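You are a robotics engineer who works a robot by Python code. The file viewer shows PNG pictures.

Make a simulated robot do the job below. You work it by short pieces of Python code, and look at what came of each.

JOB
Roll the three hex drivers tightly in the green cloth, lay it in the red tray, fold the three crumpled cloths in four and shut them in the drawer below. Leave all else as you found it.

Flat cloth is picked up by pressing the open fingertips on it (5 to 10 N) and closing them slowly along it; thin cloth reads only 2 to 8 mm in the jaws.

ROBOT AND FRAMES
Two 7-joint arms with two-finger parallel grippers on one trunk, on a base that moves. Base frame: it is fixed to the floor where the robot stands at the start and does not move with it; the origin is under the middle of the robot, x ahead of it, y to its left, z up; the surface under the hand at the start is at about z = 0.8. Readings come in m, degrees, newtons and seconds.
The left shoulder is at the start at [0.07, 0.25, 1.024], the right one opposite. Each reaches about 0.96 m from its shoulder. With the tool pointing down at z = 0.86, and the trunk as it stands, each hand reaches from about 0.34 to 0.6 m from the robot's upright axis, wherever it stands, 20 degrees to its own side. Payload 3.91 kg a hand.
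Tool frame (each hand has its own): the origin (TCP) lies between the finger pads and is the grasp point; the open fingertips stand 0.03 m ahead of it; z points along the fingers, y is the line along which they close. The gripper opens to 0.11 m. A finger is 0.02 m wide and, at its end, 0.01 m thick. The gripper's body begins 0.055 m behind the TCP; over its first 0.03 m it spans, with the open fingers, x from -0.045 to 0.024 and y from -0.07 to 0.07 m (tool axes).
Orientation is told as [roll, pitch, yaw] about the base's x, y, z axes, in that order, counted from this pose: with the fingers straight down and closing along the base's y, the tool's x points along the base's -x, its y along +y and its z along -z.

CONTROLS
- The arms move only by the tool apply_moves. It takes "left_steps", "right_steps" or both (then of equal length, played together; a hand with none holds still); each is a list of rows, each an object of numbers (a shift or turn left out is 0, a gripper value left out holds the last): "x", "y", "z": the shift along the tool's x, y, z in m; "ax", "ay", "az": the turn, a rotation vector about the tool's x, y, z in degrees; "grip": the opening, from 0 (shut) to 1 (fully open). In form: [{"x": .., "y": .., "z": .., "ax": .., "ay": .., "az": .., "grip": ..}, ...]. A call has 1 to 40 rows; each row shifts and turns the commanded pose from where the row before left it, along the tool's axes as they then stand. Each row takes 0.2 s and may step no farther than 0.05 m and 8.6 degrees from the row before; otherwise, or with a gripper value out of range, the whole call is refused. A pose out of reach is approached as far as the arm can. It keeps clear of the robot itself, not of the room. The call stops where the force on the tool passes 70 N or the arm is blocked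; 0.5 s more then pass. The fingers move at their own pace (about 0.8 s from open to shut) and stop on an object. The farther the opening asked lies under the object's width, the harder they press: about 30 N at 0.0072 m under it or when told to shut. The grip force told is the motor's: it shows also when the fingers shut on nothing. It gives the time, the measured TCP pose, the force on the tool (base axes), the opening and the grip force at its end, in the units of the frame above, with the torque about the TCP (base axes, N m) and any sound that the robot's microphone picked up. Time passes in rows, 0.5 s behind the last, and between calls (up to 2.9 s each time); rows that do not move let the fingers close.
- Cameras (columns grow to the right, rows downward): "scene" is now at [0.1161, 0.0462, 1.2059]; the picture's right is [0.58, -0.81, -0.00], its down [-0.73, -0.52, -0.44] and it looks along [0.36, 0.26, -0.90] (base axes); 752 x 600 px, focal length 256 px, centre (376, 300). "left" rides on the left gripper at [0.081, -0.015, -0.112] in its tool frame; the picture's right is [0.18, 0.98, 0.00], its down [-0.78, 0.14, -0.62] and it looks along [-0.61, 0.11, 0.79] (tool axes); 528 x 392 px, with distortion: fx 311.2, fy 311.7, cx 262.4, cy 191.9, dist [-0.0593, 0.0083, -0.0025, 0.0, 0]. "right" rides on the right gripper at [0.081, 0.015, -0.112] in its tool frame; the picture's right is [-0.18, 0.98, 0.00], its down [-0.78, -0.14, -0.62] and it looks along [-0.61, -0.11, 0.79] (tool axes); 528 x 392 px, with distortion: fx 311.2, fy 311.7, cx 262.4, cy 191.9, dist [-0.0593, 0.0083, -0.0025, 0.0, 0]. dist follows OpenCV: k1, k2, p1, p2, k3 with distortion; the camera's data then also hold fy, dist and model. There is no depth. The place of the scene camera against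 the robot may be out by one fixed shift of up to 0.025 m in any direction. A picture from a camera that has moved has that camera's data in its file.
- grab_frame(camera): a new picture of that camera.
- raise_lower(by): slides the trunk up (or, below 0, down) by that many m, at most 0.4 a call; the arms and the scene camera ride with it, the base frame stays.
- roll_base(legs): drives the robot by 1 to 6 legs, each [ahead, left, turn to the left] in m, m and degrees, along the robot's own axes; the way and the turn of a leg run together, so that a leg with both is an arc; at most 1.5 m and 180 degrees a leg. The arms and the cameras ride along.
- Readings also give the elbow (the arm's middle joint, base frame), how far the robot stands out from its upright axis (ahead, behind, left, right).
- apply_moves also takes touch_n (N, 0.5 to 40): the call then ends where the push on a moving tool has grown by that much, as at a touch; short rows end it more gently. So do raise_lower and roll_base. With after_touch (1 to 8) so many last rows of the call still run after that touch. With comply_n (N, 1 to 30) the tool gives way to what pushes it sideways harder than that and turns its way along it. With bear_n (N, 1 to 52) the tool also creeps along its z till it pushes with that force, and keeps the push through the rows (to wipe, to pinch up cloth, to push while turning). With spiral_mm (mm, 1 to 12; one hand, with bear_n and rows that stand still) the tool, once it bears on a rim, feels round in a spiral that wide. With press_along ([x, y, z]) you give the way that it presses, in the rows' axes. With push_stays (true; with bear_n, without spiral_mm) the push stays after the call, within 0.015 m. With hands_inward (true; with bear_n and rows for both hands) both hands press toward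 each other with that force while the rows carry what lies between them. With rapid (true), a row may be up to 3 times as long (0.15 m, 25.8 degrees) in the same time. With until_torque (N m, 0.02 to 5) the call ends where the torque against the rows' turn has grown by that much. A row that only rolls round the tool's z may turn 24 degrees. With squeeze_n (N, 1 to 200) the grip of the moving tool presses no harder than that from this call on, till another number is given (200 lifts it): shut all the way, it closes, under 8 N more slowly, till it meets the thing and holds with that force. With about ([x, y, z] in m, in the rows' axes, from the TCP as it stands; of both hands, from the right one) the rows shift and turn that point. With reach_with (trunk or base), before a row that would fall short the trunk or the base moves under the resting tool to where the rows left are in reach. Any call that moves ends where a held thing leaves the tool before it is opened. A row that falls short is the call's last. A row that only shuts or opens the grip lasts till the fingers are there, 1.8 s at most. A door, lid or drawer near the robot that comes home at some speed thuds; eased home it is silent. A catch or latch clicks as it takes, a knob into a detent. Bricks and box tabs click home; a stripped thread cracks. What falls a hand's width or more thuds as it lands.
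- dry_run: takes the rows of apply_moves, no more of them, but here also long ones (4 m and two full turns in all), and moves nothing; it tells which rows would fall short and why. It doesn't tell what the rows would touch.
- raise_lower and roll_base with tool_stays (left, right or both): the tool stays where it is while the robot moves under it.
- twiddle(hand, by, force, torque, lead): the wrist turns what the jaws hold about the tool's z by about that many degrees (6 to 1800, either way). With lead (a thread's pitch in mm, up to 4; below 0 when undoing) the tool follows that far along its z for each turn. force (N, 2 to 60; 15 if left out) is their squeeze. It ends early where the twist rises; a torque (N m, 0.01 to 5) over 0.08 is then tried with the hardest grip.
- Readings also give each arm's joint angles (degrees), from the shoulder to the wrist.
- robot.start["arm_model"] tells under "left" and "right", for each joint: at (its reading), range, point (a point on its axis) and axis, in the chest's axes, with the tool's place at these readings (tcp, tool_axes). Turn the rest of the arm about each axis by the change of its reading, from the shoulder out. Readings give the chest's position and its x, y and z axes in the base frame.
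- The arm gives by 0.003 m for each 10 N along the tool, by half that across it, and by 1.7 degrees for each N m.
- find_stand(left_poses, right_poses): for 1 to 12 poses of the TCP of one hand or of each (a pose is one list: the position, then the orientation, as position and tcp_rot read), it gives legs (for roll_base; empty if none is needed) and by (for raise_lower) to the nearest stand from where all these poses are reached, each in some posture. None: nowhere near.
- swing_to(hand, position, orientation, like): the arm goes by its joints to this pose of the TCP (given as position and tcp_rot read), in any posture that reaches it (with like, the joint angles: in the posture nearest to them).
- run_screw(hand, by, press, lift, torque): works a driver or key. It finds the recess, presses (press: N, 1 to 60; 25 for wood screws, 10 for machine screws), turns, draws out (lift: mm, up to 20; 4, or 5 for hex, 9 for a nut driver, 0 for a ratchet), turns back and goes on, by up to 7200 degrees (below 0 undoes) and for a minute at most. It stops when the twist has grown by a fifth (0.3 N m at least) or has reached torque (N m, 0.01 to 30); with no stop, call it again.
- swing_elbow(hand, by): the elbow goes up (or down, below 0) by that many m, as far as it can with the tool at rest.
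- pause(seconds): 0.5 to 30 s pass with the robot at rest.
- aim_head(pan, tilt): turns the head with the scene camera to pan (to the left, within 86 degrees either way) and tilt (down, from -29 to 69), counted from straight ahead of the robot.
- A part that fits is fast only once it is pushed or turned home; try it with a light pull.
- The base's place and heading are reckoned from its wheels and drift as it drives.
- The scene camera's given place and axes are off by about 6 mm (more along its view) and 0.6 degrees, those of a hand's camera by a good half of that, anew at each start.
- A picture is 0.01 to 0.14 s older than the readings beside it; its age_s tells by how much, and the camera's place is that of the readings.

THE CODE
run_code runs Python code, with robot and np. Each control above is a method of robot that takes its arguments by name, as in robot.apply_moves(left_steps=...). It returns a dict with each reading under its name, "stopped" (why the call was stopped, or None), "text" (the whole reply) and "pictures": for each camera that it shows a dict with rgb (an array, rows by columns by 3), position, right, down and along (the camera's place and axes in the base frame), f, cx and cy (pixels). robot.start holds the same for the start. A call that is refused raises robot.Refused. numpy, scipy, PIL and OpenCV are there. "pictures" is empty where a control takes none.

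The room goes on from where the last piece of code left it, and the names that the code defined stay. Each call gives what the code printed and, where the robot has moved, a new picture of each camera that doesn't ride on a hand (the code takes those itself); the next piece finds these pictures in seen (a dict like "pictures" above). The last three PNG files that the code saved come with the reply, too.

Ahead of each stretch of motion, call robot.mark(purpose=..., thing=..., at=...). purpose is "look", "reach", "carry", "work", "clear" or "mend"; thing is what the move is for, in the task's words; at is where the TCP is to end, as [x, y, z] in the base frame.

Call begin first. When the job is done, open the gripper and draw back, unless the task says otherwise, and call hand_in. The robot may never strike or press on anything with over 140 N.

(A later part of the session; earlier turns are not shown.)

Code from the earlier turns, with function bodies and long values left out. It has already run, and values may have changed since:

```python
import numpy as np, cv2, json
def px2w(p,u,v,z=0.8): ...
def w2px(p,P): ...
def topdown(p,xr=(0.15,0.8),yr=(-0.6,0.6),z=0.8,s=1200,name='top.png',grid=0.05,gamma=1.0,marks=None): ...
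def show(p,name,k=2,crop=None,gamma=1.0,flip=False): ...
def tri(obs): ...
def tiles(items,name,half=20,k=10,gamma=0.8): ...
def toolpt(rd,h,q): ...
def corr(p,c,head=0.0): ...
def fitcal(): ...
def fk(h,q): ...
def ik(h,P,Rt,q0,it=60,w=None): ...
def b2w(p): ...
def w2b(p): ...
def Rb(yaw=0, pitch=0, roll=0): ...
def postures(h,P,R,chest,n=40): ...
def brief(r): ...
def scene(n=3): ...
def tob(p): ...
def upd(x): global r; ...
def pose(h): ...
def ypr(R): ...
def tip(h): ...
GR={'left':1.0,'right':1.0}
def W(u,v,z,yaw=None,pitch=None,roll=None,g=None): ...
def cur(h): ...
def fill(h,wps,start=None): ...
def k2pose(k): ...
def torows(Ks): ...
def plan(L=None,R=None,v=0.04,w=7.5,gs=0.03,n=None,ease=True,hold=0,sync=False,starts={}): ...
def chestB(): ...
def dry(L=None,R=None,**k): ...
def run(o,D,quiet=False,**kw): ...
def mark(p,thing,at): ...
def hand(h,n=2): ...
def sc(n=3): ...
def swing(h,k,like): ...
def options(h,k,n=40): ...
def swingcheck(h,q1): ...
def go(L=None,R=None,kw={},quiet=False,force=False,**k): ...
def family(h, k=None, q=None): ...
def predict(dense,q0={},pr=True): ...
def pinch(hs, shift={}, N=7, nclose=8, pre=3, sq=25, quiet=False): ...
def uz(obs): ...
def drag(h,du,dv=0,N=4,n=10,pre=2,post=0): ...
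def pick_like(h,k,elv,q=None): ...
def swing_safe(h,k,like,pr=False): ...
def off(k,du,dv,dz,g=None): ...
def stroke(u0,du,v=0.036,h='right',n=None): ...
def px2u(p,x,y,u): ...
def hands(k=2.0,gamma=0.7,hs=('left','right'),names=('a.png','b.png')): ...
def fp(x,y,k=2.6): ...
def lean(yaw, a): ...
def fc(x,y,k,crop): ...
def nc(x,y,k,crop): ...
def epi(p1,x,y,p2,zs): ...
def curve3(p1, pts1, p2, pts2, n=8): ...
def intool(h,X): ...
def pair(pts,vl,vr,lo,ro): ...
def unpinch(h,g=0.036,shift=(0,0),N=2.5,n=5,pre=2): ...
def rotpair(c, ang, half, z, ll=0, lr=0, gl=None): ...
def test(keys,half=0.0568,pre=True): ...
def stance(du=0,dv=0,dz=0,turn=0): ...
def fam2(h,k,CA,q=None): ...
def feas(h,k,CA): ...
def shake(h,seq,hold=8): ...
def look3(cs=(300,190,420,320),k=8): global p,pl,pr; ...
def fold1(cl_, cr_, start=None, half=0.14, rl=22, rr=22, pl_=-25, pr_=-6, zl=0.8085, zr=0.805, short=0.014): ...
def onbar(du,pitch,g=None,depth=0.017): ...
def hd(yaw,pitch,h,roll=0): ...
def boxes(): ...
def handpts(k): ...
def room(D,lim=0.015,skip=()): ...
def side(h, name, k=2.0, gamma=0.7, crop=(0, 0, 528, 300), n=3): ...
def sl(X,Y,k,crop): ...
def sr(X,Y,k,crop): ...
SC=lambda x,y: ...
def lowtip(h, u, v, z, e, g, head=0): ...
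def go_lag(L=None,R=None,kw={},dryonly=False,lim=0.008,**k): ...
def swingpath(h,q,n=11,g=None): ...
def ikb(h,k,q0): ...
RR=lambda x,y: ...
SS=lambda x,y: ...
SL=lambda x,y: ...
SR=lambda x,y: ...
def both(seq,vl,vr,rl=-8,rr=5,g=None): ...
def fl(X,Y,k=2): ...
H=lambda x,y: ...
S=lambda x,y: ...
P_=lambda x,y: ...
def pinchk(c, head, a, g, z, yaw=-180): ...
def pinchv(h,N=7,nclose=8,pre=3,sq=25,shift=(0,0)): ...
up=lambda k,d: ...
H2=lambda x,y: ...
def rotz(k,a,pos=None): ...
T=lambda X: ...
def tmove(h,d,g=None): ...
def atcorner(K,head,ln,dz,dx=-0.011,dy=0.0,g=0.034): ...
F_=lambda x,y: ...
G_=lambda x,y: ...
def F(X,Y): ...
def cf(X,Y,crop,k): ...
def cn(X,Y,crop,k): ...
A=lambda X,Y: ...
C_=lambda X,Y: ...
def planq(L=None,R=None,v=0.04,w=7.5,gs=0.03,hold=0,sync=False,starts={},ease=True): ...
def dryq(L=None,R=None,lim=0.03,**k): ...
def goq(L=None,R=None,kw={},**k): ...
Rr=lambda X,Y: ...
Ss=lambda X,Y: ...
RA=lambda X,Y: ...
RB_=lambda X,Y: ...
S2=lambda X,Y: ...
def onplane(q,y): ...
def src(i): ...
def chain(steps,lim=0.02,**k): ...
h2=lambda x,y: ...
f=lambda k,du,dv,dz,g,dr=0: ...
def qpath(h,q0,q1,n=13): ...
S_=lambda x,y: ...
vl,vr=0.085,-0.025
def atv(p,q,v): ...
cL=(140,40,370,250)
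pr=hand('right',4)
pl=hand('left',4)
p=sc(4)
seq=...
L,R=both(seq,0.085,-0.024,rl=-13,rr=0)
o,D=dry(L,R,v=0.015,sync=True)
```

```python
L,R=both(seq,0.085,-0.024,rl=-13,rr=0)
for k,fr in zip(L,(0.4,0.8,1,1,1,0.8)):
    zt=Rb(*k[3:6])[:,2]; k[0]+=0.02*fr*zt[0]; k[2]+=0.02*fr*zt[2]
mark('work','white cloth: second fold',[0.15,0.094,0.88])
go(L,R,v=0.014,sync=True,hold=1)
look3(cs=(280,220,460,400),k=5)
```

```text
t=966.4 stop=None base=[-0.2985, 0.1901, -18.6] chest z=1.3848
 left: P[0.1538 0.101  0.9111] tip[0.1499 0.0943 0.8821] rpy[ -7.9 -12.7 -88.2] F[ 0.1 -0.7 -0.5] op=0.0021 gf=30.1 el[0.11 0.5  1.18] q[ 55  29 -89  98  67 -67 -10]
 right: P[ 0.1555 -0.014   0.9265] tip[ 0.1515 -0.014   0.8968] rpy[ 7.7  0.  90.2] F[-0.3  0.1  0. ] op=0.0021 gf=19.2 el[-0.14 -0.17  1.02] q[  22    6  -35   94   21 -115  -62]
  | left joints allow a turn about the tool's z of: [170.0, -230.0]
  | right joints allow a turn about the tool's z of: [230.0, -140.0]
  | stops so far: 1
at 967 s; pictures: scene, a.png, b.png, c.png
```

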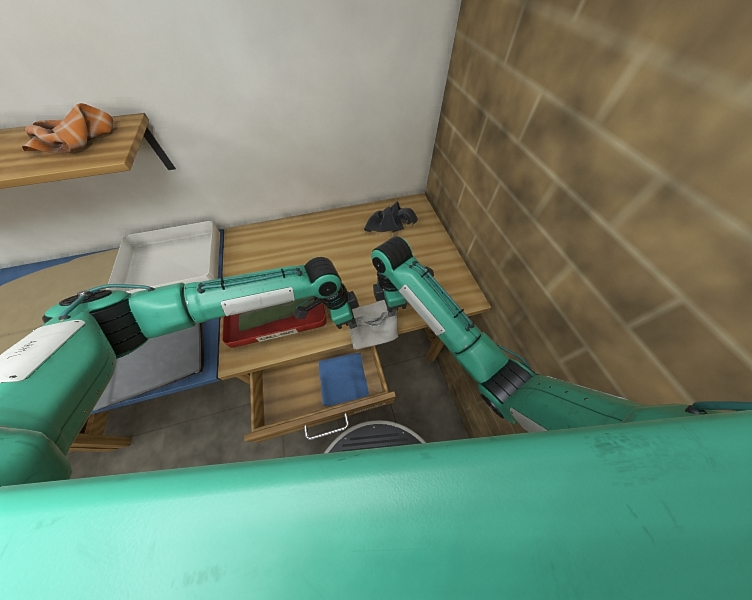

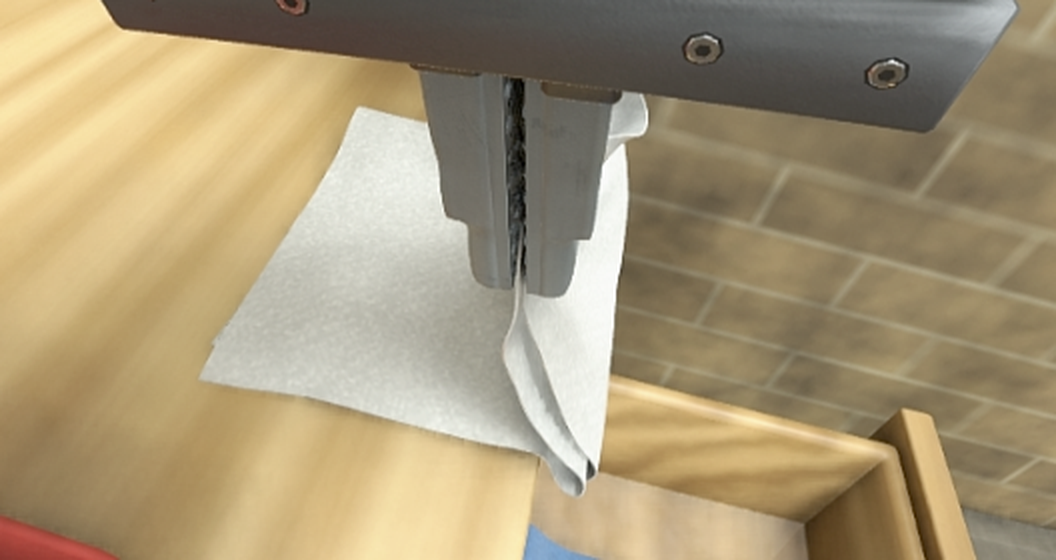

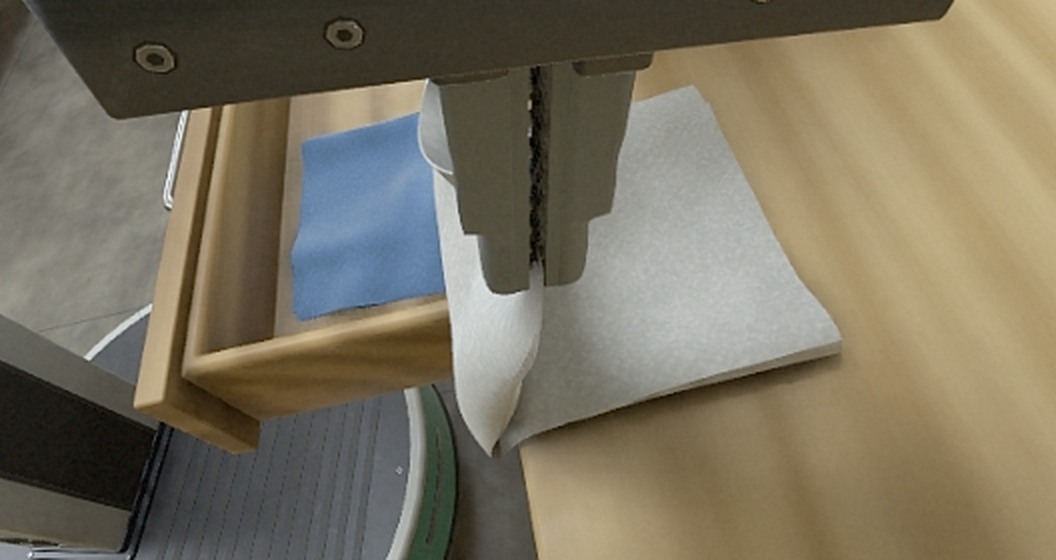

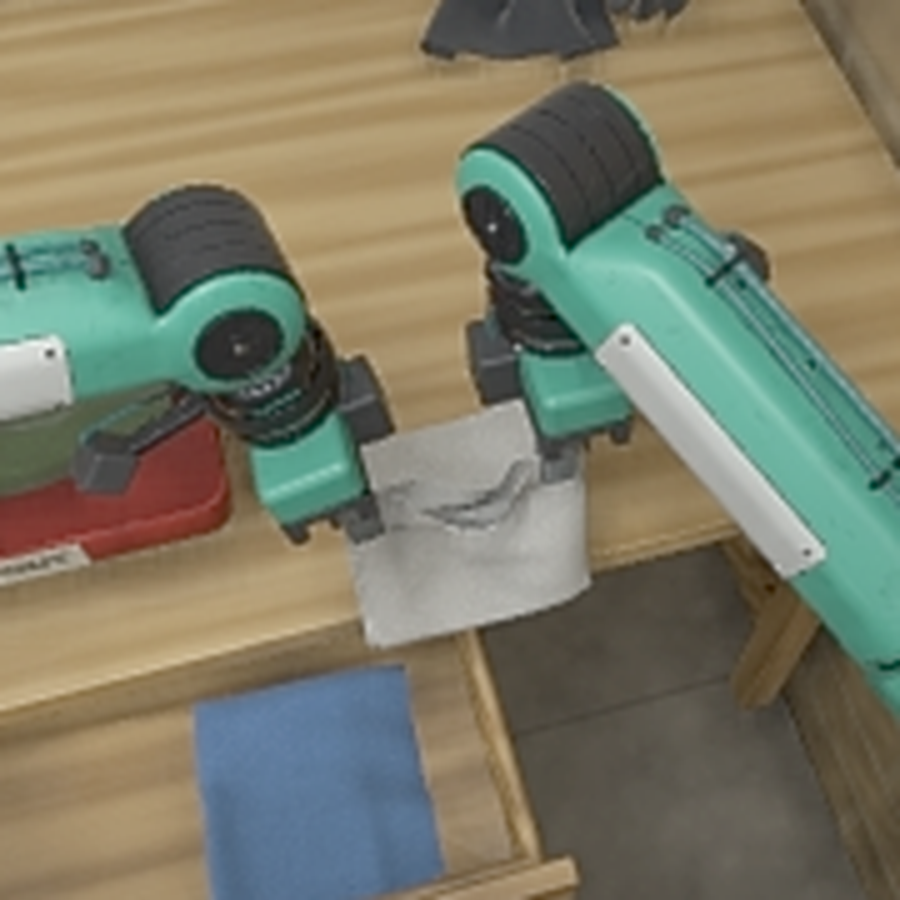

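```python
print('left cam: far open corner',px2w(pl,*fl(200,379),0.805).round(3),px2w(pl,*fl(213,345),0.802).round(3),'far fold',px2w(pl,*fl(358,108),0.810).round(3),'edge at bench',px2w(pl,*fl(535,453),0.804).round(3))
print('right cam: far open corner',px2w(pr,*fl(693,86),0.805).round(3),'far fold',px2w(pr,*fl(841,345),0.807).round(3),'edge at bench',px2w(pr,*fl(522,440),0.804).round(3))
print('loop',[atv(pl,fl(578,495),v) for v in (0.10,0.105)],[atv(pr,fl(495,457),v) for v in (-0.03,-0.035)])
topdown(pl,(0.05,0.35),(-0.12,0.18),0.803,2500,'a.png',0.02,1.2); topdown(pr,(0.05,0.35),(-0.12,0.18),0.803,2500,'b.png',0.02,0.9)
```

```text
left cam: far open corner [0.245 0.111 0.805] [0.25  0.097 0.802] far fold [ 0.252 -0.044  0.81 ] edge at bench [0.132 0.105 0.804]
right cam: far open corner [0.246 0.116 0.805] far fold [ 0.254 -0.026  0.807] edge at bench [ 0.131 -0.032  0.804]
loop [array([0.1097, 0.1   , 0.7695]), array([0.1117, 0.105 , 0.7806])] [array([ 0.117 , -0.03  ,  0.7789]), array([ 0.12  , -0.035 ,  0.7992])]
at 967 s; pictures: a.png, b.png
```

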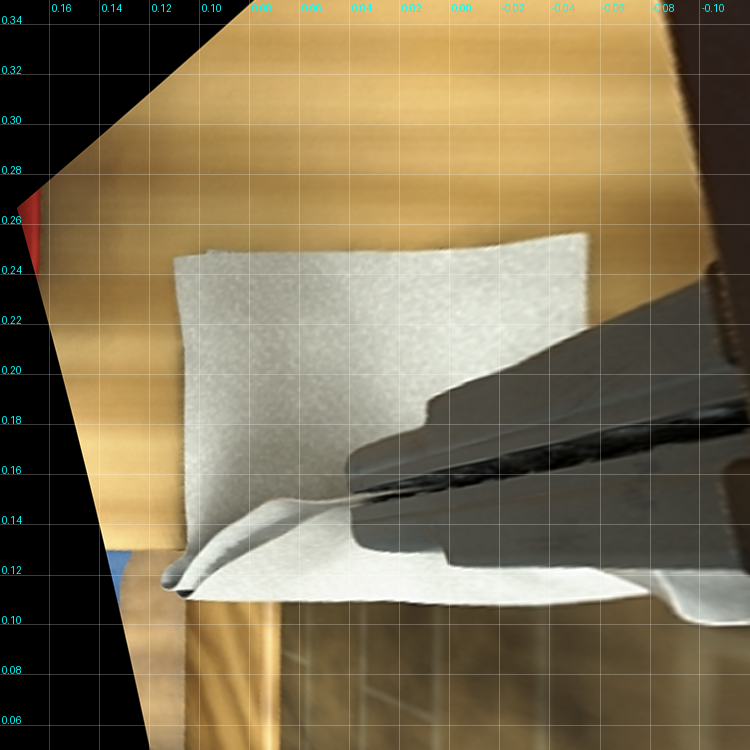

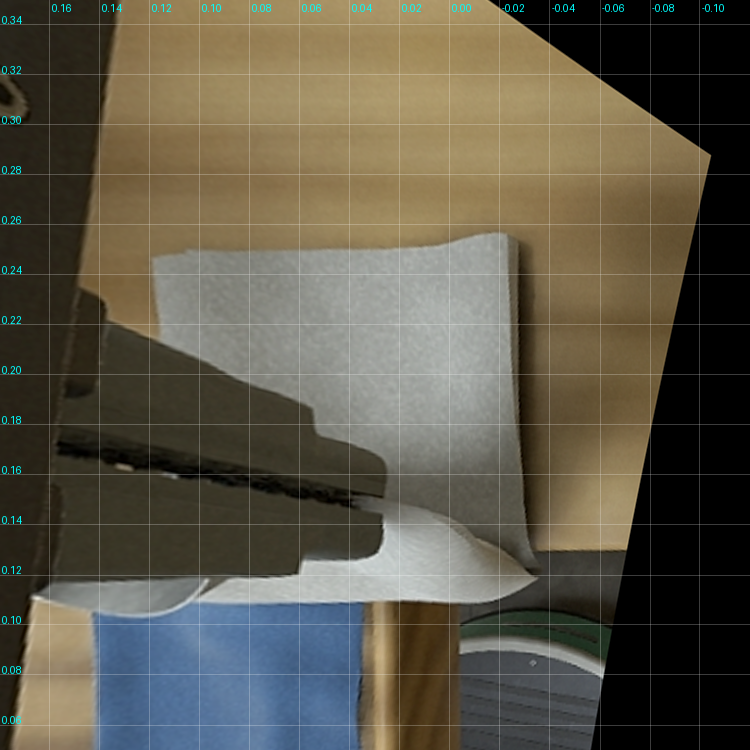

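```python
L=[W(0.183,0.096,0.852,-90,14,-12),W(0.204,0.097,0.827,-90,19,-11),W(0.211,0.097,0.814,-90,23,-10)]
R=[W(0.194,-0.014,0.862,90,14,0),W(0.225,-0.014,0.831,90,19,0),W(0.236,-0.014,0.816,90,22,0)]
o,D=dry(L,R,v=0.014,sync=True); room(D,0.02)
go(L,R,v=0.014,sync=True,hold=1)
look3(cs=(280,220,460,400),k=5)
topdown(p,(0.05,0.35),(-0.12,0.18),0.808,2500,'c.png',0.02,0.8)
```

```text
11 rows: every row is in reach
 model left err 0.0001 elbow v 0.43 0.5 zmin 1.16 j6 73 end [0.12 0.43 1.16] [ 53.  18. -86.  65.  87. -73. -36.]
 model right err 0.0001 elbow v -0.18 -0.12 zmin 1.02 j6 114 end [-0.03 -0.12  1.09] [  40.   -4.  -36.   46.   26. -103.  -71.]
  shelf distance 0.387
  left {'fingers/bench': (0.0079, 11)}
  right {'fingers/bench': (0.0116, 11)}
  hands apart 0.037 11
t=969.7 stop=None base=[-0.2985, 0.1901, -18.6] chest z=1.3853
 left: P[0.2224 0.1026 0.8411] tip[0.2109 0.0973 0.8139] rpy[-23.3  -9.2 -85.8] F[ 0.2 -0.6 -0.2] op=0.0021 gf=29.3 el[0.11 0.43 1.16] q[ 53  19 -86  66  86 -73 -35]
 right: P[ 0.2477 -0.0148  0.8436] tip[ 0.2365 -0.0148  0.8158] rpy[22.1  0.  89.7] F[-0.8  0.5 -0.6] op=0.0021 gf=18.9 el[-0.03 -0.12  1.09] q[  39   -4  -35   47   25 -104  -72]
  | left joints allow a turn about the tool's z of: [130.0, -210.0]
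  | right joints allow a turn about the tool's z of: [140.0, -110.0]
  | stops so far: 1
at 970 s; pictures: scene, a.png, b.png, c.png
```

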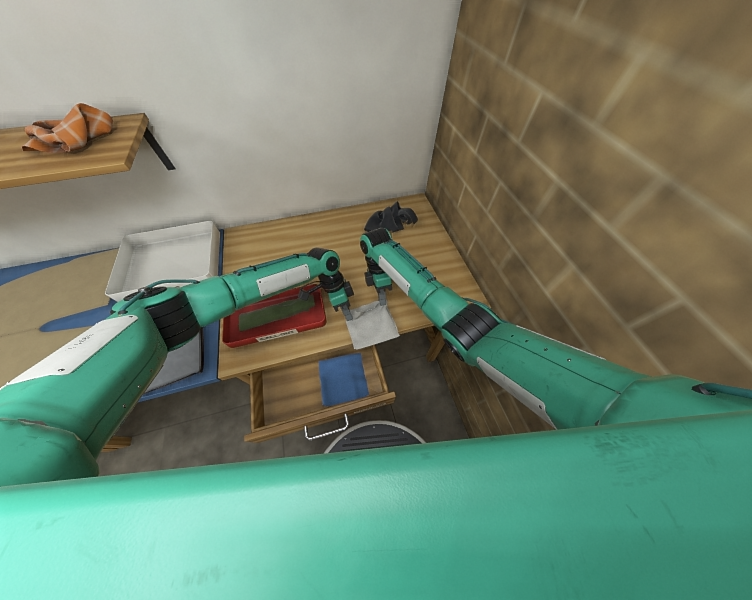

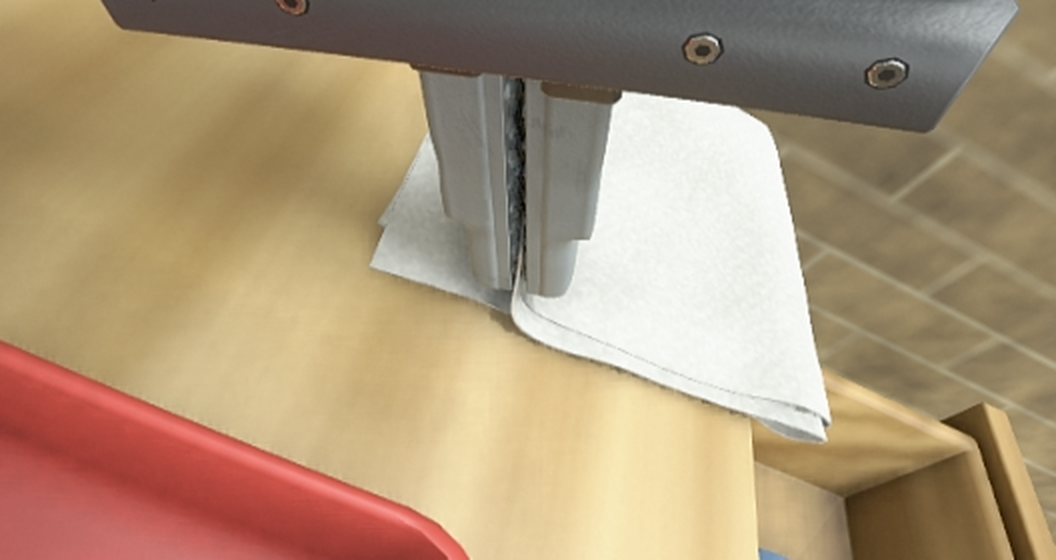

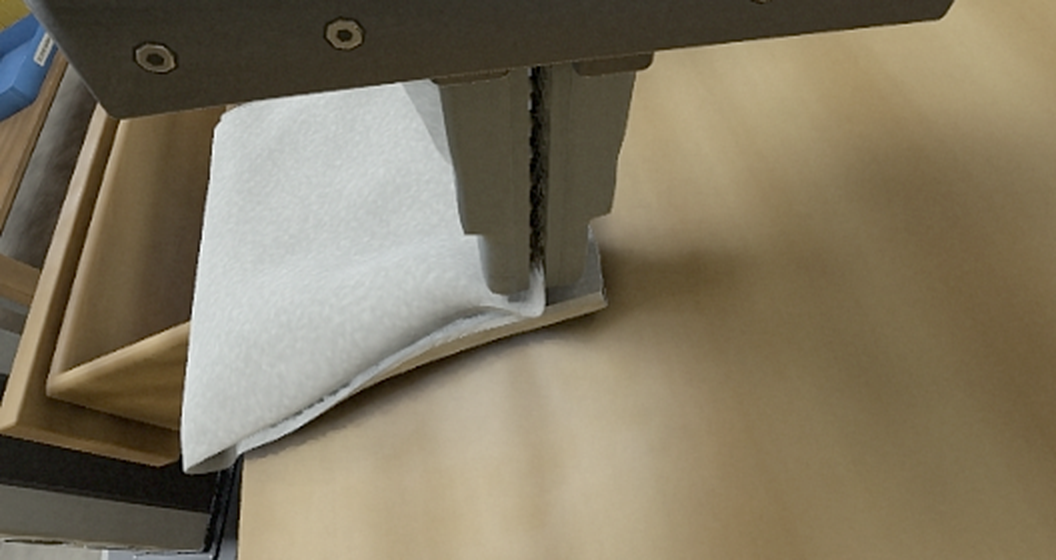

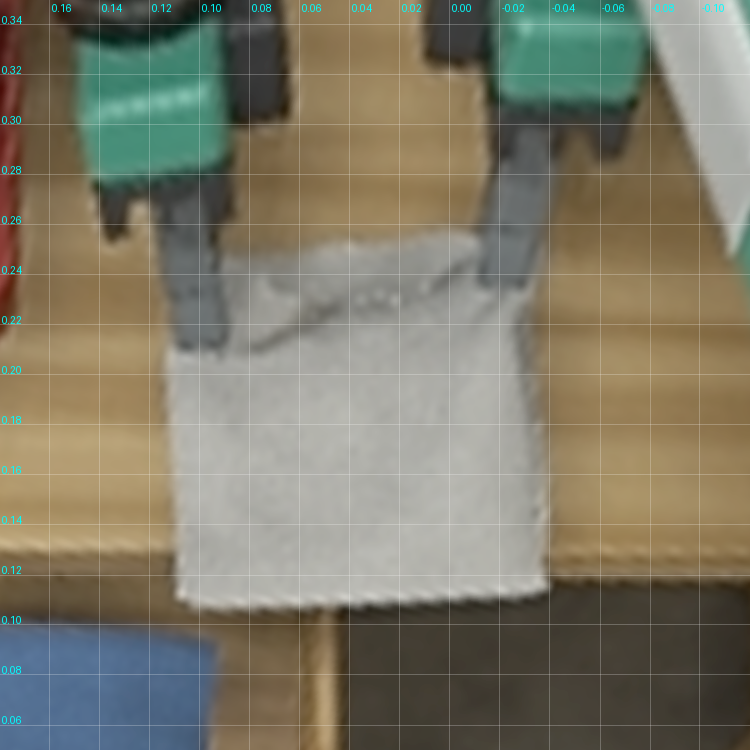

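```python
mark('clear','white cloth',[0.26,0.10,0.86])
L=[W(0.212,0.097,0.817,-90,23,-10,0.012),W(0.223,0.097,0.820,-90,23,-10,0.02),W(0.246,0.097,0.824,-90,23,-10,0.024),W(0.256,0.10,0.86,-90,14,-10,0.035)]
R=[W(0.237,-0.014,0.818,90,22,0,0.012),W(0.244,-0.014,0.820,90,22,0,0.02),W(0.257,-0.014,0.824,90,22,0,0.024),W(0.266,-0.02,0.862,90,14,0,0.035)]
o,D=dry(L,R,v=0.012,gs=0.005,sync=True); room(D,0.02)
go(L,R,v=0.012,gs=0.005,sync=True)
look3(cs=(280,220,460,400),k=5)
topdown(p,(0.05,0.35),(-0.12,0.18),0.808,2500,'c.png',0.02,0.8)
```

```text
11 rows: every row is in reach
 model left err 0.0002 elbow v 0.41 0.44 zmin 1.16 j6 75 end [0.13 0.44 1.19] [ 58.  21. -86.  71.  82. -71. -31.]
 model right err 0.0001 elbow v -0.14 -0.11 zmin 1.09 j6 104 end [-0.03 -0.14  1.09] [  39.   -2.  -34.   56.   24. -104.  -70.]
  shelf distance 0.365
  left {'fingers/bench': (0.0078, 0)}
  right {'fingers/bench': (0.0113, 2)}
  hands apart 0.036 6
t=972.5 stop=None base=[-0.2985, 0.1901, -18.6] chest z=1.3853
 left: P[0.2631 0.1048 0.8885] tip[0.256  0.0996 0.8598] rpy[-14.2  -9.7 -87.6] F[ 0.  -0.3 -0.5] op=0.0339 gf=0.0 el[0.13 0.45 1.19] q[ 58  22 -87  72  82 -71 -31]
 right: P[ 0.2724 -0.0207  0.8909] tip[ 0.2652 -0.0208  0.8618] rpy[14.   0.2 90.2] F[-0.7 -0.  -0.7] op=0.0336 gf=0.0 el[-0.04 -0.14  1.08] q[  39   -2  -34   58   24 -105  -70]
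  | left joints allow a turn about the tool's z of: [140.0, -200.0]
  | right joints allow a turn about the tool's z of: [120.0, -110.0]
  | stops so far: 1
at 973 s; pictures: scene, a.png, b.png, c.png
```

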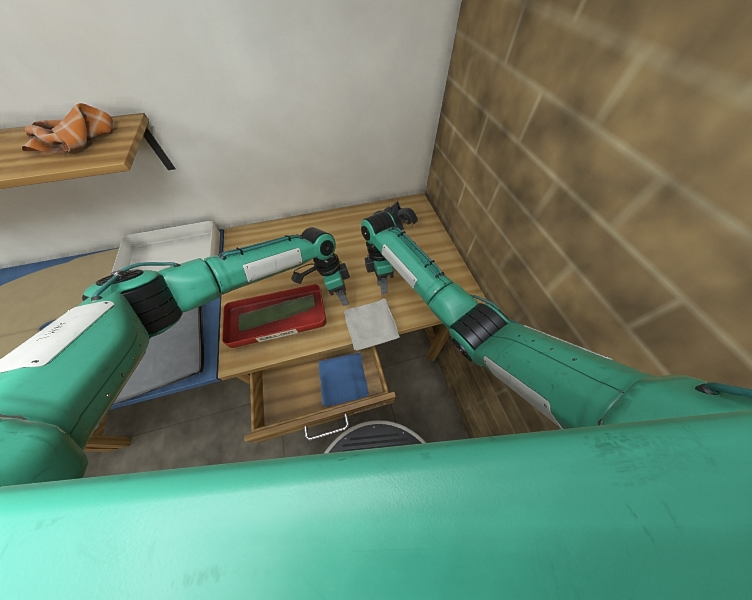

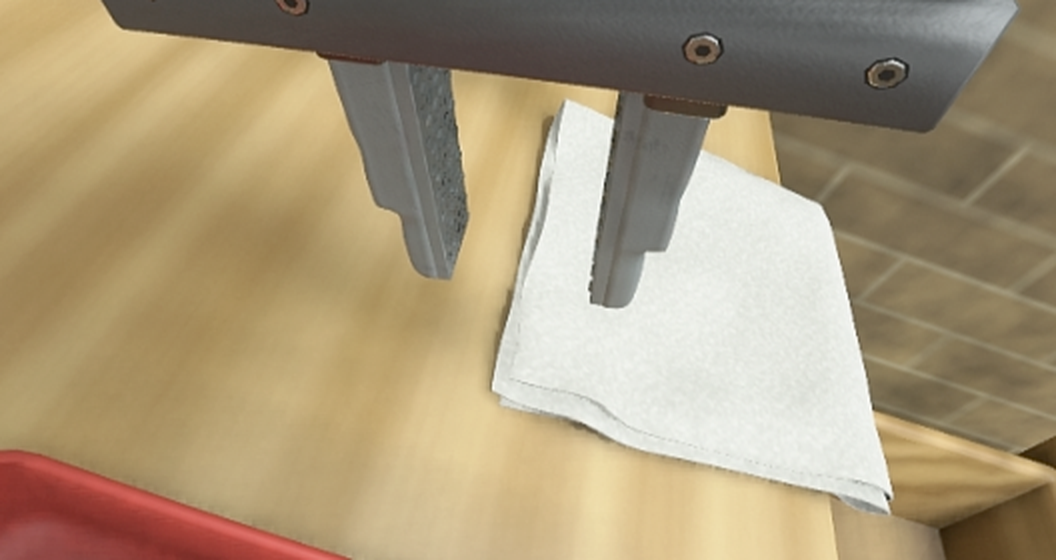

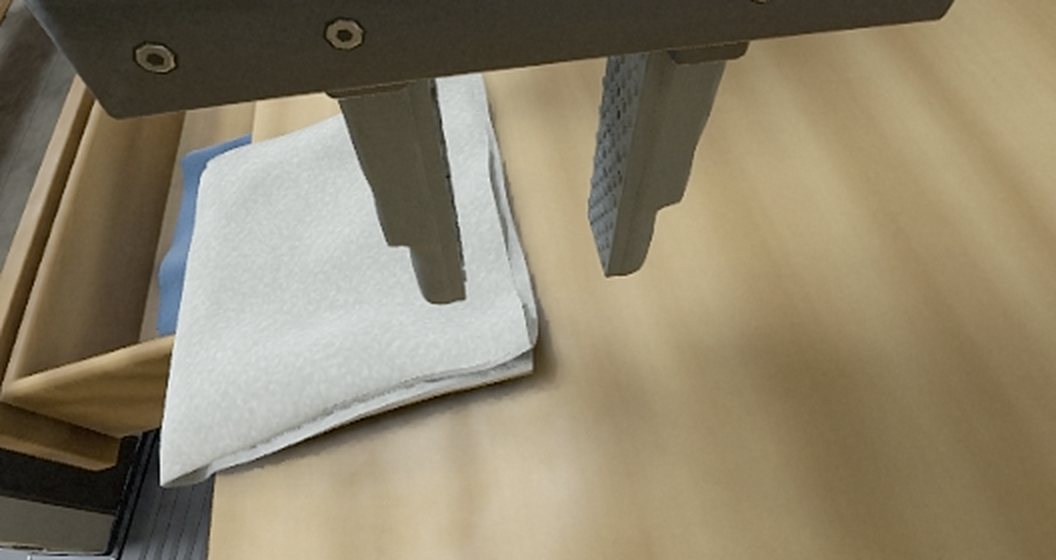

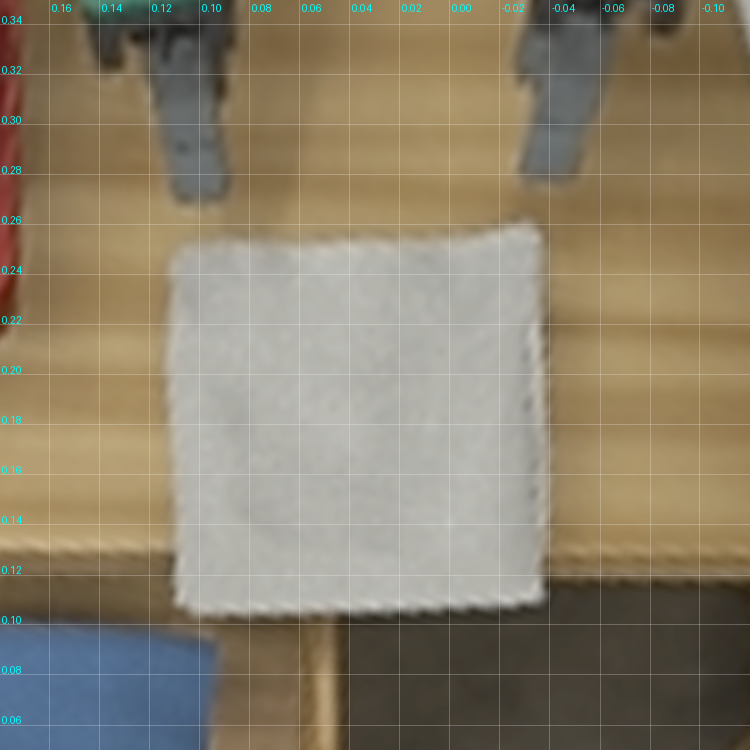

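```python
L=[W(0.19,0.08,0.895,-90,-15,-8,0.04),W(0.10,0.052,0.868,-90,-48,-5,0.045),W(0.07,0.04,0.828,-90,-60,-2,0.048),lowtip('left',0.085,0.037,0.790,28,0.05,-2)]
R=[W(0.285,-0.06,0.90,90,-2,-3,0.035),W(0.32,-0.125,0.93,90,-25,-8,0.035)]
o,D=dry(L,R,v=0.03); room(D,0.02)
mark('reach','white cloth',[0.097,0.037,0.812])
go(L,R,v=0.03,hold=1)
pl=hand('left',6); p=sc(4)
show(pl,'a.png',k=4,gamma=1.5,flip=True,crop=(140,20,370,250))
```

```text
13 rows: every row is in reach
 model left err 0.0001 elbow v 0.34 0.47 zmin 1.08 j6 103 end [0.05 0.34 1.09] [  43.    4. -120.   87.  -14. -100.   35.]
 model right err 0.0001 elbow v -0.23 -0.14 zmin 1.05 j6 105 end [-0.11 -0.23  1.05] [ 30.  13. -35.  87.  10. -85. -66.]
  shelf distance 0.365
  left {'fingers/drawer right': (0.0171, 13)}
  right {}
  hands apart 0.045 0
t=976.2 stop=None base=[-0.2985, 0.1901, -18.6] chest z=1.3849
 left: P[0.0698 0.0372 0.8268] tip[0.0962 0.0363 0.8126] rpy[ 61.7  -0.1 -91.9] F[-0.1 -0.4  0.1] op=0.0489 gf=0.0 el[0.05 0.34 1.08] q[  42    4 -119   87  -15 -100   34]
 right: P[ 0.3078 -0.1202  0.9569] tip[ 0.3202 -0.1243  0.9299] rpy[-24.9   7.1  86.8] F[ 0.9 -0.6 -0.2] op=0.0336 gf=0.1 el[-0.11 -0.23  1.06] q[ 30  14 -35  87  11 -85 -66]
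  | left joints allow a turn about the tool's z of: [230.0, -180.0]
  | right joints allow a turn about the tool's z of: [100.0, -170.0]
  | stops so far: 1
at 976 s; pictures: scene, a.png
```

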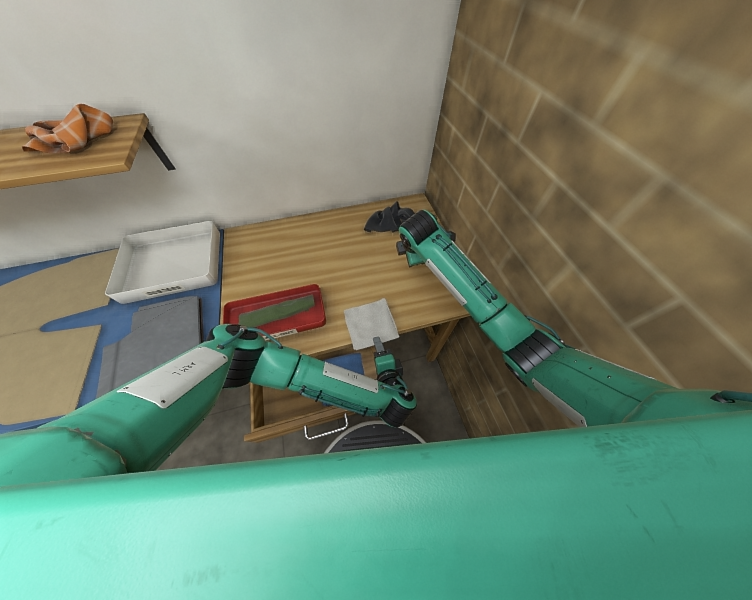

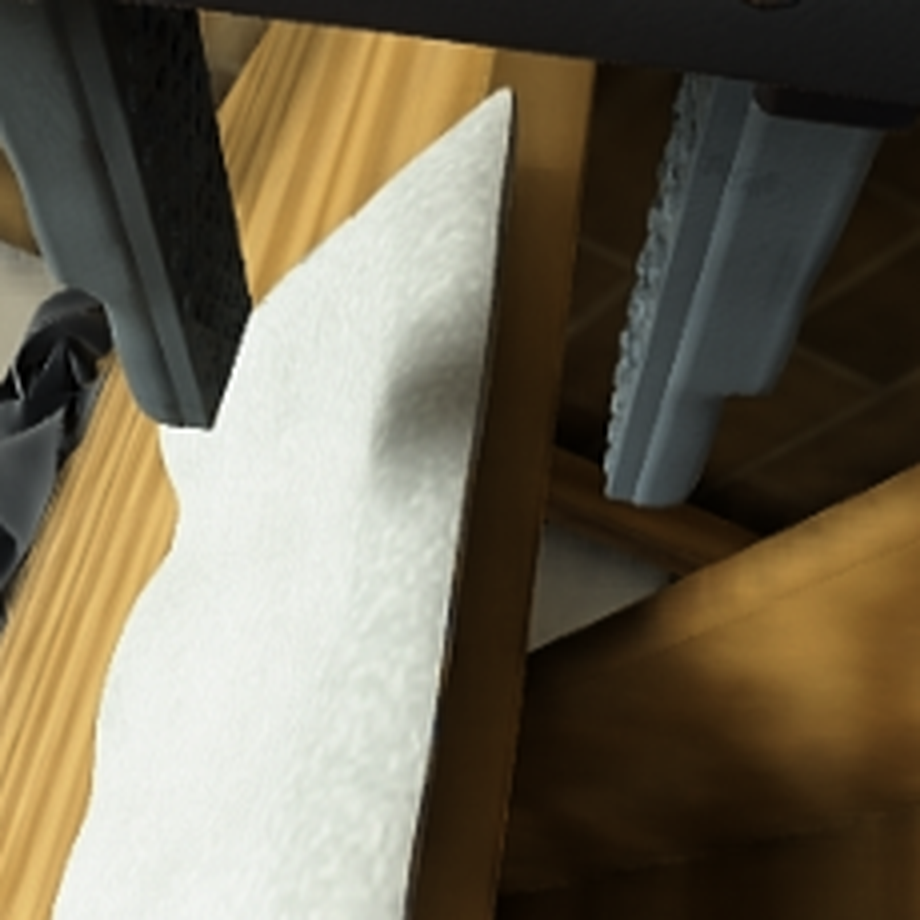

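```python
cL=(140,20,370,250)
print(atv(pl,cf(509,88,cL,4),-0.038))
print(curve3(pl,[cf(*q,cL,4) for q in [(509,90),(495,250),(476,430),(450,620),(408,900)]],p,[w2px(p,np.array(X)) for X in [(0.110,-0.037,0.808),(0.107,0.0,0.808),(0.105,0.04,0.808),(0.104,0.075,0.808),(0.105,0.11,0.808)]],6).round(4))
```

```text
[ 0.1064 -0.038   0.8046]
[[ 0.1101 -0.039   0.8038  1.3501]
 [ 0.1104 -0.0051  0.8002  0.0056]
 [ 0.1092  0.0258  0.799   0.1039]
 [ 0.1082  0.0518  0.7989  0.0062]
 [ 0.1076  0.0733  0.7988  0.0386]
 [ 0.1083  0.0916  0.7982  0.0096]]
at 976 s; pictures: none, as the robot has not moved
```

```python
hh=-2; vs=0.037
L=[lowtip('left',0.105,vs,0.785,28,0.05,hh),lowtip('left',0.124,vs,0.785,27,0.048,hh),lowtip('left',0.1255,vs,0.804,25,0.036,hh),lowtip('left',0.128,vs,0.813,23,0.028,hh),lowtip('left',0.14,vs,0.815,22,0.022,hh),lowtip('left',0.14,vs,0.817,23,0.0,hh)]
go_lag(L,v=0.009,gs=0.008,lim=0.015,kw=dict(squeeze_n=200))
pl=hand('left',6); p=sc(4)
show(pl,'a.png',k=4,gamma=1.5,flip=True,crop=cL); topdown(p,(0.05,0.35),(-0.12,0.18),0.808,2500,'c.png',0.02,0.8)
```

```text
16 every row is in reach
 model left err 0.0002 elbow v 0.34 0.34 zmin 1.08 j6 100 end [0.06 0.34 1.09] [  44.    4. -120.   83.  -17.  -98.   36.]
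  shelf distance 0.488
  left {'fingers/drawer right': (0.0113, 5), 'fingers/bench': (0.003, 9)}
t=984.3 stop=None base=[-0.2985, 0.1901, -18.6] chest z=1.3846
 left: P[0.113  0.0384 0.8287] tip[0.1407 0.0373 0.8172] rpy[ 67.5   0.2 -92.4] F[ 0.1 -0.3  0.2] op=0.0045 gf=7.0 el[0.06 0.34 1.09] q[  44    4 -120   83  -18  -98   35]
 right: P[ 0.3078 -0.1204  0.9569] tip[ 0.3202 -0.1245  0.9299] rpy[-24.9   7.1  86.8] F[ 0.9 -0.6 -0.2] op=0.0336 gf=0.0 el[-0.11 -0.23  1.05] q[ 30  14 -35  87  11 -85 -66]
  | left joints allow a turn about the tool's z of: [230.0, -170.0]
  | stops so far: 1
at 984 s; pictures: scene, a.png, c.png
```

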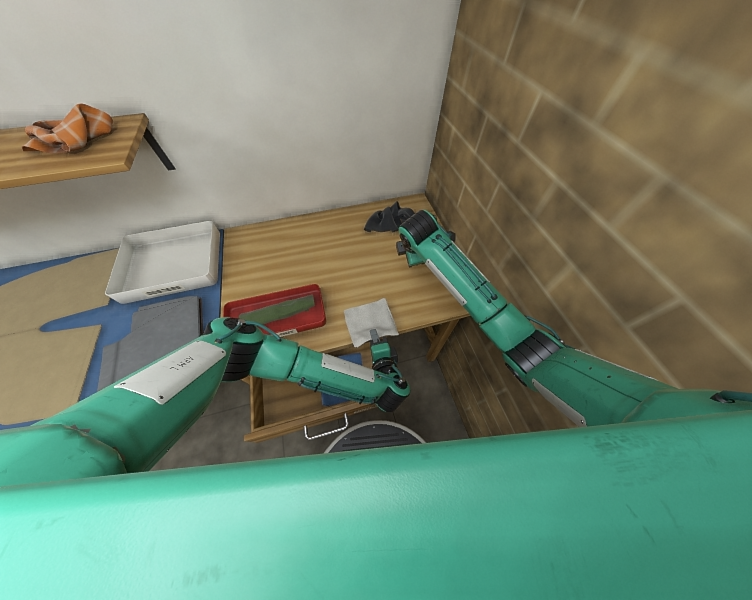

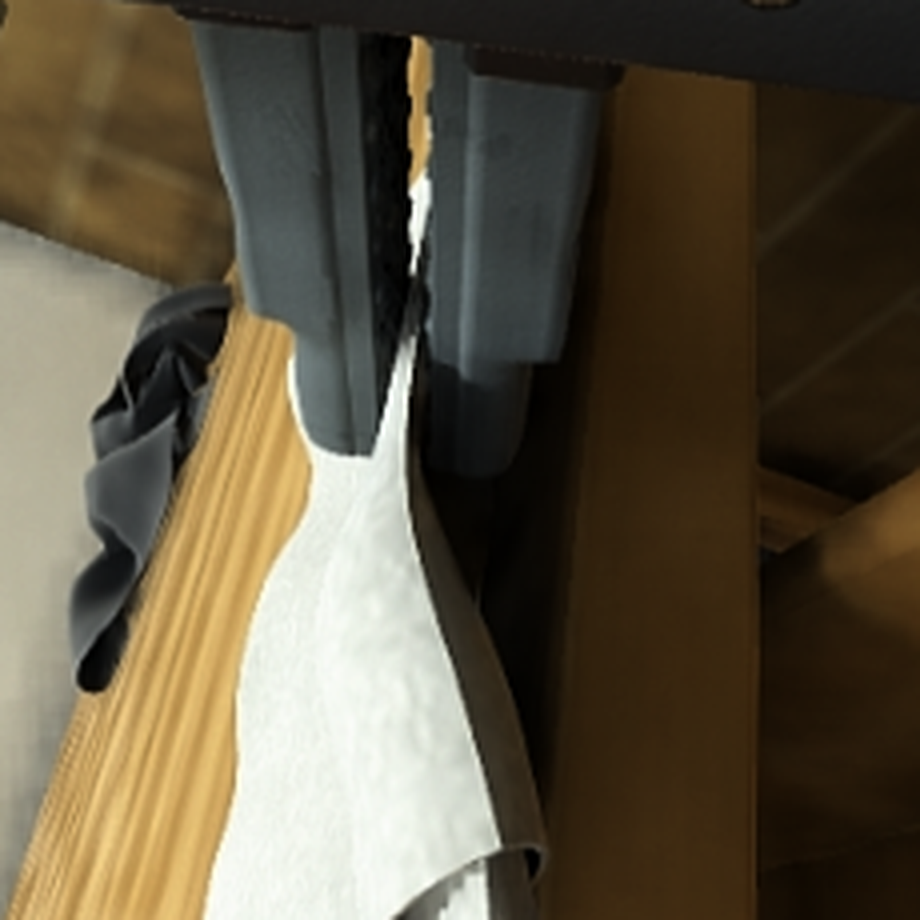

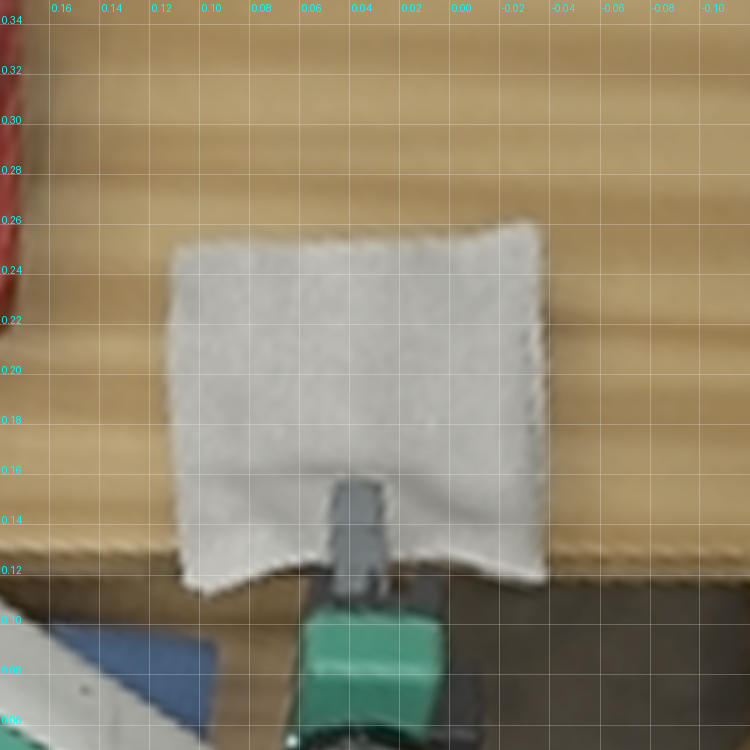

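```python
x=upd(robot.apply_moves(left_steps=[dict(grip=0.0),dict(grip=0.0)],squeeze_n=200)); brief(x); print(x['text'][:900])
```

```text
t=984.8 stop=None base=[-0.2985, 0.1901, -18.6] chest z=1.3846
 left: P[0.113  0.0384 0.8288] tip[0.1407 0.0373 0.8173] rpy[ 67.5   0.2 -92.4] F[ 0.  -0.2 -0.1] op=0.0045 gf=7.2 el[0.06 0.34 1.09] q[  44    4 -120   83  -18  -98   35]
 right: P[ 0.3078 -0.1204  0.9568] tip[ 0.3202 -0.1245  0.9298] rpy[-24.9   7.1  86.8] F[ 0.9 -0.5 -0.2] op=0.0336 gf=0.0 el[-0.11 -0.23  1.05] q[ 30  14 -35  87  11 -85 -66]
  | left joints allow a turn about the tool's z of: [230.0, -170.0]
  | stops so far: 1
clock: 984.8
left_position: [0.1173, 0.0219, 0.8288]
left_tcp_rot: [67.5, 0.2, -100.6]
left_contact_force: [0.0, -0.2, -0.1]
left_mean force: [0.08, -0.34, 0.12]
left_moment: [-0.01, 0.05, 0.04]
left_opening: 0.0045
left_grasp_force: 7.2
left_joint angles: [44.4, 4.1, -120.0, 83.2, -17.9, -98.1, 35.1]
left_elbow: [0.1071, 0.3271, 1.0918]
right_position: [0.2875, -0.1631, 0.9568]
right_tcp_rot: [-24.9, 7.1, 78.6]
right_contact_force: [0.8, -0.6, -0.2]
right_mean force: [0.71, -0.74, -0.18]
right_moment: [0.06, 0.09, 0.0]
right_opening: 0.0336
right_grasp_force: 0.0
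right_joint angles: [30.0, 13.6, -35.3, 87.3, 10.8, -85.0, -65.6]
right_elbow: [-0.1409, -0.216, 1.0541]
left joints allow a turn about the tool's z of: [230.0, -170.0]
trunk travel left (down, up): [-0.821, 0.119]
robot x, y, heading: [-0.2985, 0.1901, -18.6]
stands out: [0.71, 0.29, 0.34, 0.42]
chest position: [-0.2965, 0.186
at 985 s; pictures: scene
```

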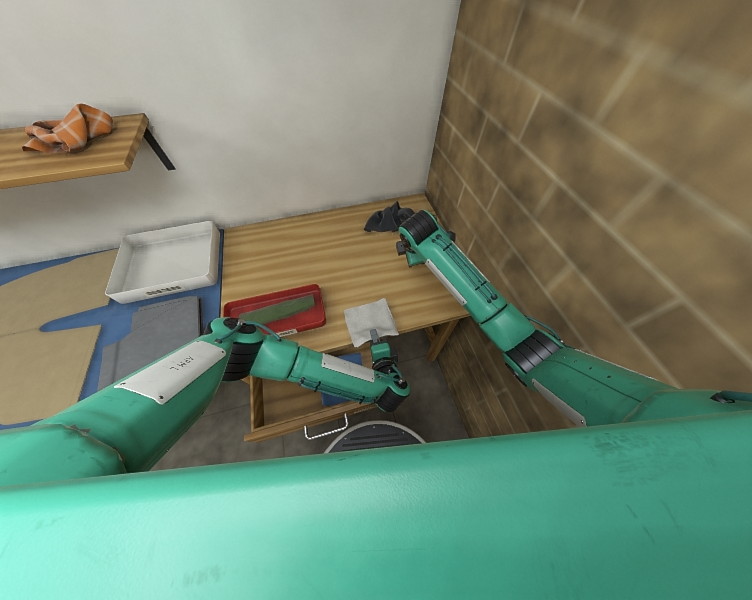

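```python
x=upd(robot.apply_moves(left_steps=[dict(grip=0.009/0.11),dict(grip=0.0),dict(grip=0.0)],squeeze_n=200)); brief(x)
pl=hand('left',6); show(pl,'a.png',k=4,gamma=1.5,flip=True,crop=cL)
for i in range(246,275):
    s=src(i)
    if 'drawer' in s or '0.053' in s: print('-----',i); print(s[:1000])
```

```text
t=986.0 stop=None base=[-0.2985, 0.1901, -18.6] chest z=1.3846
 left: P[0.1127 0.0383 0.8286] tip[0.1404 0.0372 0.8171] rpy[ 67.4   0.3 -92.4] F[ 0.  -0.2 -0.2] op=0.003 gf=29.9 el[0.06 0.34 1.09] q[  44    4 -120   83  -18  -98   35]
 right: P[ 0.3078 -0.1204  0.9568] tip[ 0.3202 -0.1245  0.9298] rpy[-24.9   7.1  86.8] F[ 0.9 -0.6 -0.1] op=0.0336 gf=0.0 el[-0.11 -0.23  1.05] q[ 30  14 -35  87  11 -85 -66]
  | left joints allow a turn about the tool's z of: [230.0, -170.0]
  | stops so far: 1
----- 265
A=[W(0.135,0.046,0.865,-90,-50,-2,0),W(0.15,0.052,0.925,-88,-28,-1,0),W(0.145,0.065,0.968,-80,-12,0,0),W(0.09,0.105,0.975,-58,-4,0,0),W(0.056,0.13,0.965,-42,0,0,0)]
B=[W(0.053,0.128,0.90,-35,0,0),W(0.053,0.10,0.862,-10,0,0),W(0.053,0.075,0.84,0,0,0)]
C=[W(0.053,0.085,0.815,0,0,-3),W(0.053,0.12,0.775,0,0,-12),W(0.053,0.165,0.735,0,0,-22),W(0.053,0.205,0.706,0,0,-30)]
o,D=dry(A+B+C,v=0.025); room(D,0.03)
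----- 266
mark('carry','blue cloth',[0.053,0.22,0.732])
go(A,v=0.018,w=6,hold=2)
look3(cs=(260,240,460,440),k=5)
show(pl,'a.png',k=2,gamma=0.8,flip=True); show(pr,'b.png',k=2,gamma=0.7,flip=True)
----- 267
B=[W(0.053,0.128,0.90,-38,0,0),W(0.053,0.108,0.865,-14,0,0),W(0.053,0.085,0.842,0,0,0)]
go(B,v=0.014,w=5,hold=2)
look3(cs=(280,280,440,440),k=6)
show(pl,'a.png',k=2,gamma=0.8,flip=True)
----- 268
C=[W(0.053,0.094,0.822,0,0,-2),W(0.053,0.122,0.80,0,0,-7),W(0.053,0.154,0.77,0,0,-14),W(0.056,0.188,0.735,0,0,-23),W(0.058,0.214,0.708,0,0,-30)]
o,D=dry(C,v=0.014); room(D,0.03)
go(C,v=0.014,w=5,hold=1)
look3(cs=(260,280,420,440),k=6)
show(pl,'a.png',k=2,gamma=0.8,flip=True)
at 986 s; pictures: scene, a.png
```

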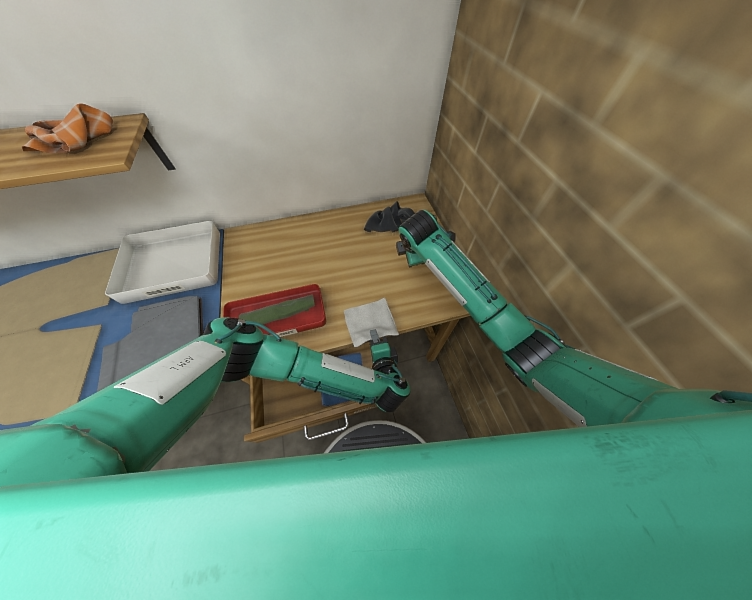

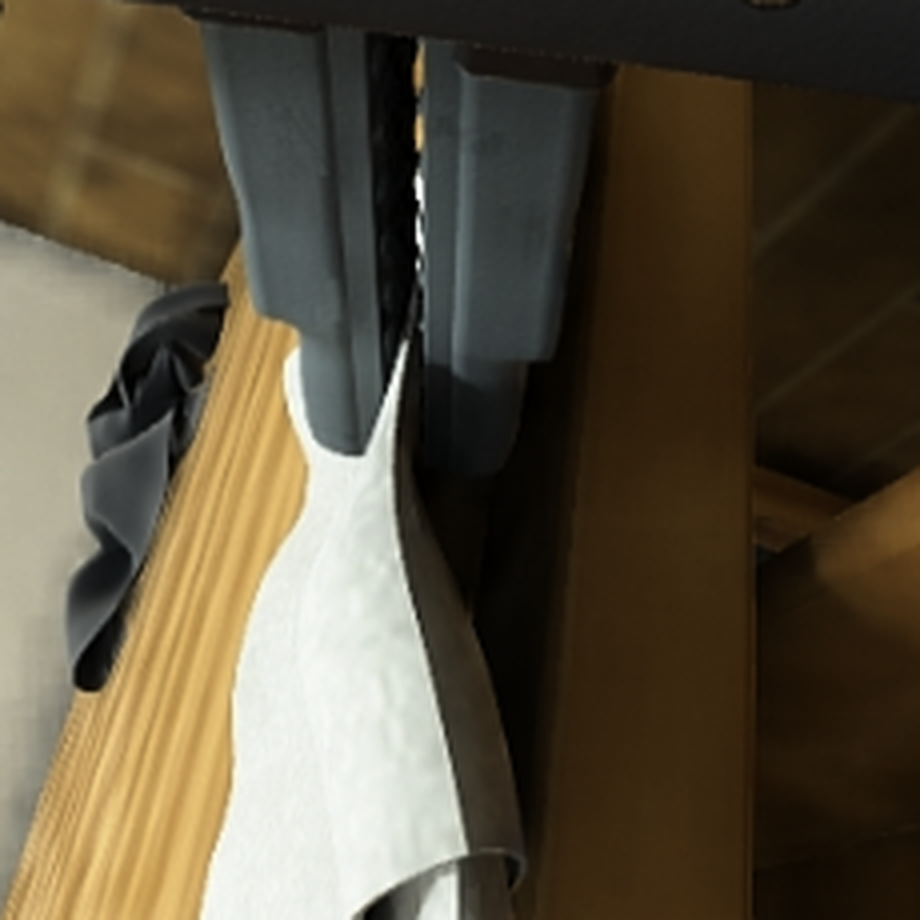

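```python
A=[W(0.143,0.038,0.862,-90,-52,-2,0),W(0.162,0.044,0.918,-88,-30,-1,0),W(0.16,0.06,0.958,-80,-12,0,0),W(0.095,0.12,0.97,-62,-4,0,0),W(0.06,0.24,0.968,-45,0,0,0),W(0.054,0.335,0.955,-36,0,0,0)]
B=[W(0.053,0.345,0.895,-33,0,0),W(0.053,0.372,0.862,-13,0,0),W(0.053,0.398,0.838,0,0,0)]
C=[W(0.053,0.39,0.816,0,0,2),W(0.053,0.364,0.793,0,0,7),W(0.053,0.335,0.764,0,0,14),W(0.056,0.304,0.732,0,0,23),W(0.058,0.281,0.708,0,0,30)]
o,D=dry(A+B+C,v=0.03); room(D,0.03)
mark('carry','white cloth',[0.056,0.27,0.735])
go(A,v=0.017,w=5,hold=3)
pl=hand('left',4); p=sc(8)
show(pl,'a.png',k=2,gamma=1.1,flip=True); show(p,'b.png',k=8,gamma=0.7,crop=(210,330,330,440))
```

```text
35 rows: every row is in reach
 model left err 0.0 elbow v 0.34 0.71 zmin 1.06 j6 98 end [-0.02  0.5   1.06] [ 27.  26. -83.  86.  27. -97.  80.]
  shelf distance 0.392
  left {'body/drawer right': (0.0201, 0), 'body/bench': (0.028, 35), 'cam/drawer front': (0.0258, 35), 'fingers/drawer floor': (0.0135, 35), 'fingers/bench': (0.0077, 0)}
t=993.7 stop=None base=[-0.2985, 0.1901, -18.6] chest z=1.3849
 left: P[0.0527 0.3352 0.9843] tip[0.0525 0.3352 0.9543] rpy[ -0.3   0.2 -36. ] F[-0.1 -0.5 -0.5] op=0.003 gf=30.1 el[-0.02  0.69  1.23] q[ 37  62 -74 134  52 -84  45]
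 right: P[ 0.3079 -0.1192  0.9569] tip[ 0.3204 -0.1233  0.9299] rpy[-24.9   7.2  86.8] F[ 0.9 -0.7 -0.4] op=0.0336 gf=0.0 el[-0.11 -0.23  1.05] q[ 30  14 -35  87  11 -85 -66]
  | left joints allow a turn about the tool's z of: [230.0, -160.0]
  | stops so far: 1
at 994 s; pictures: scene, a.png, b.png
```

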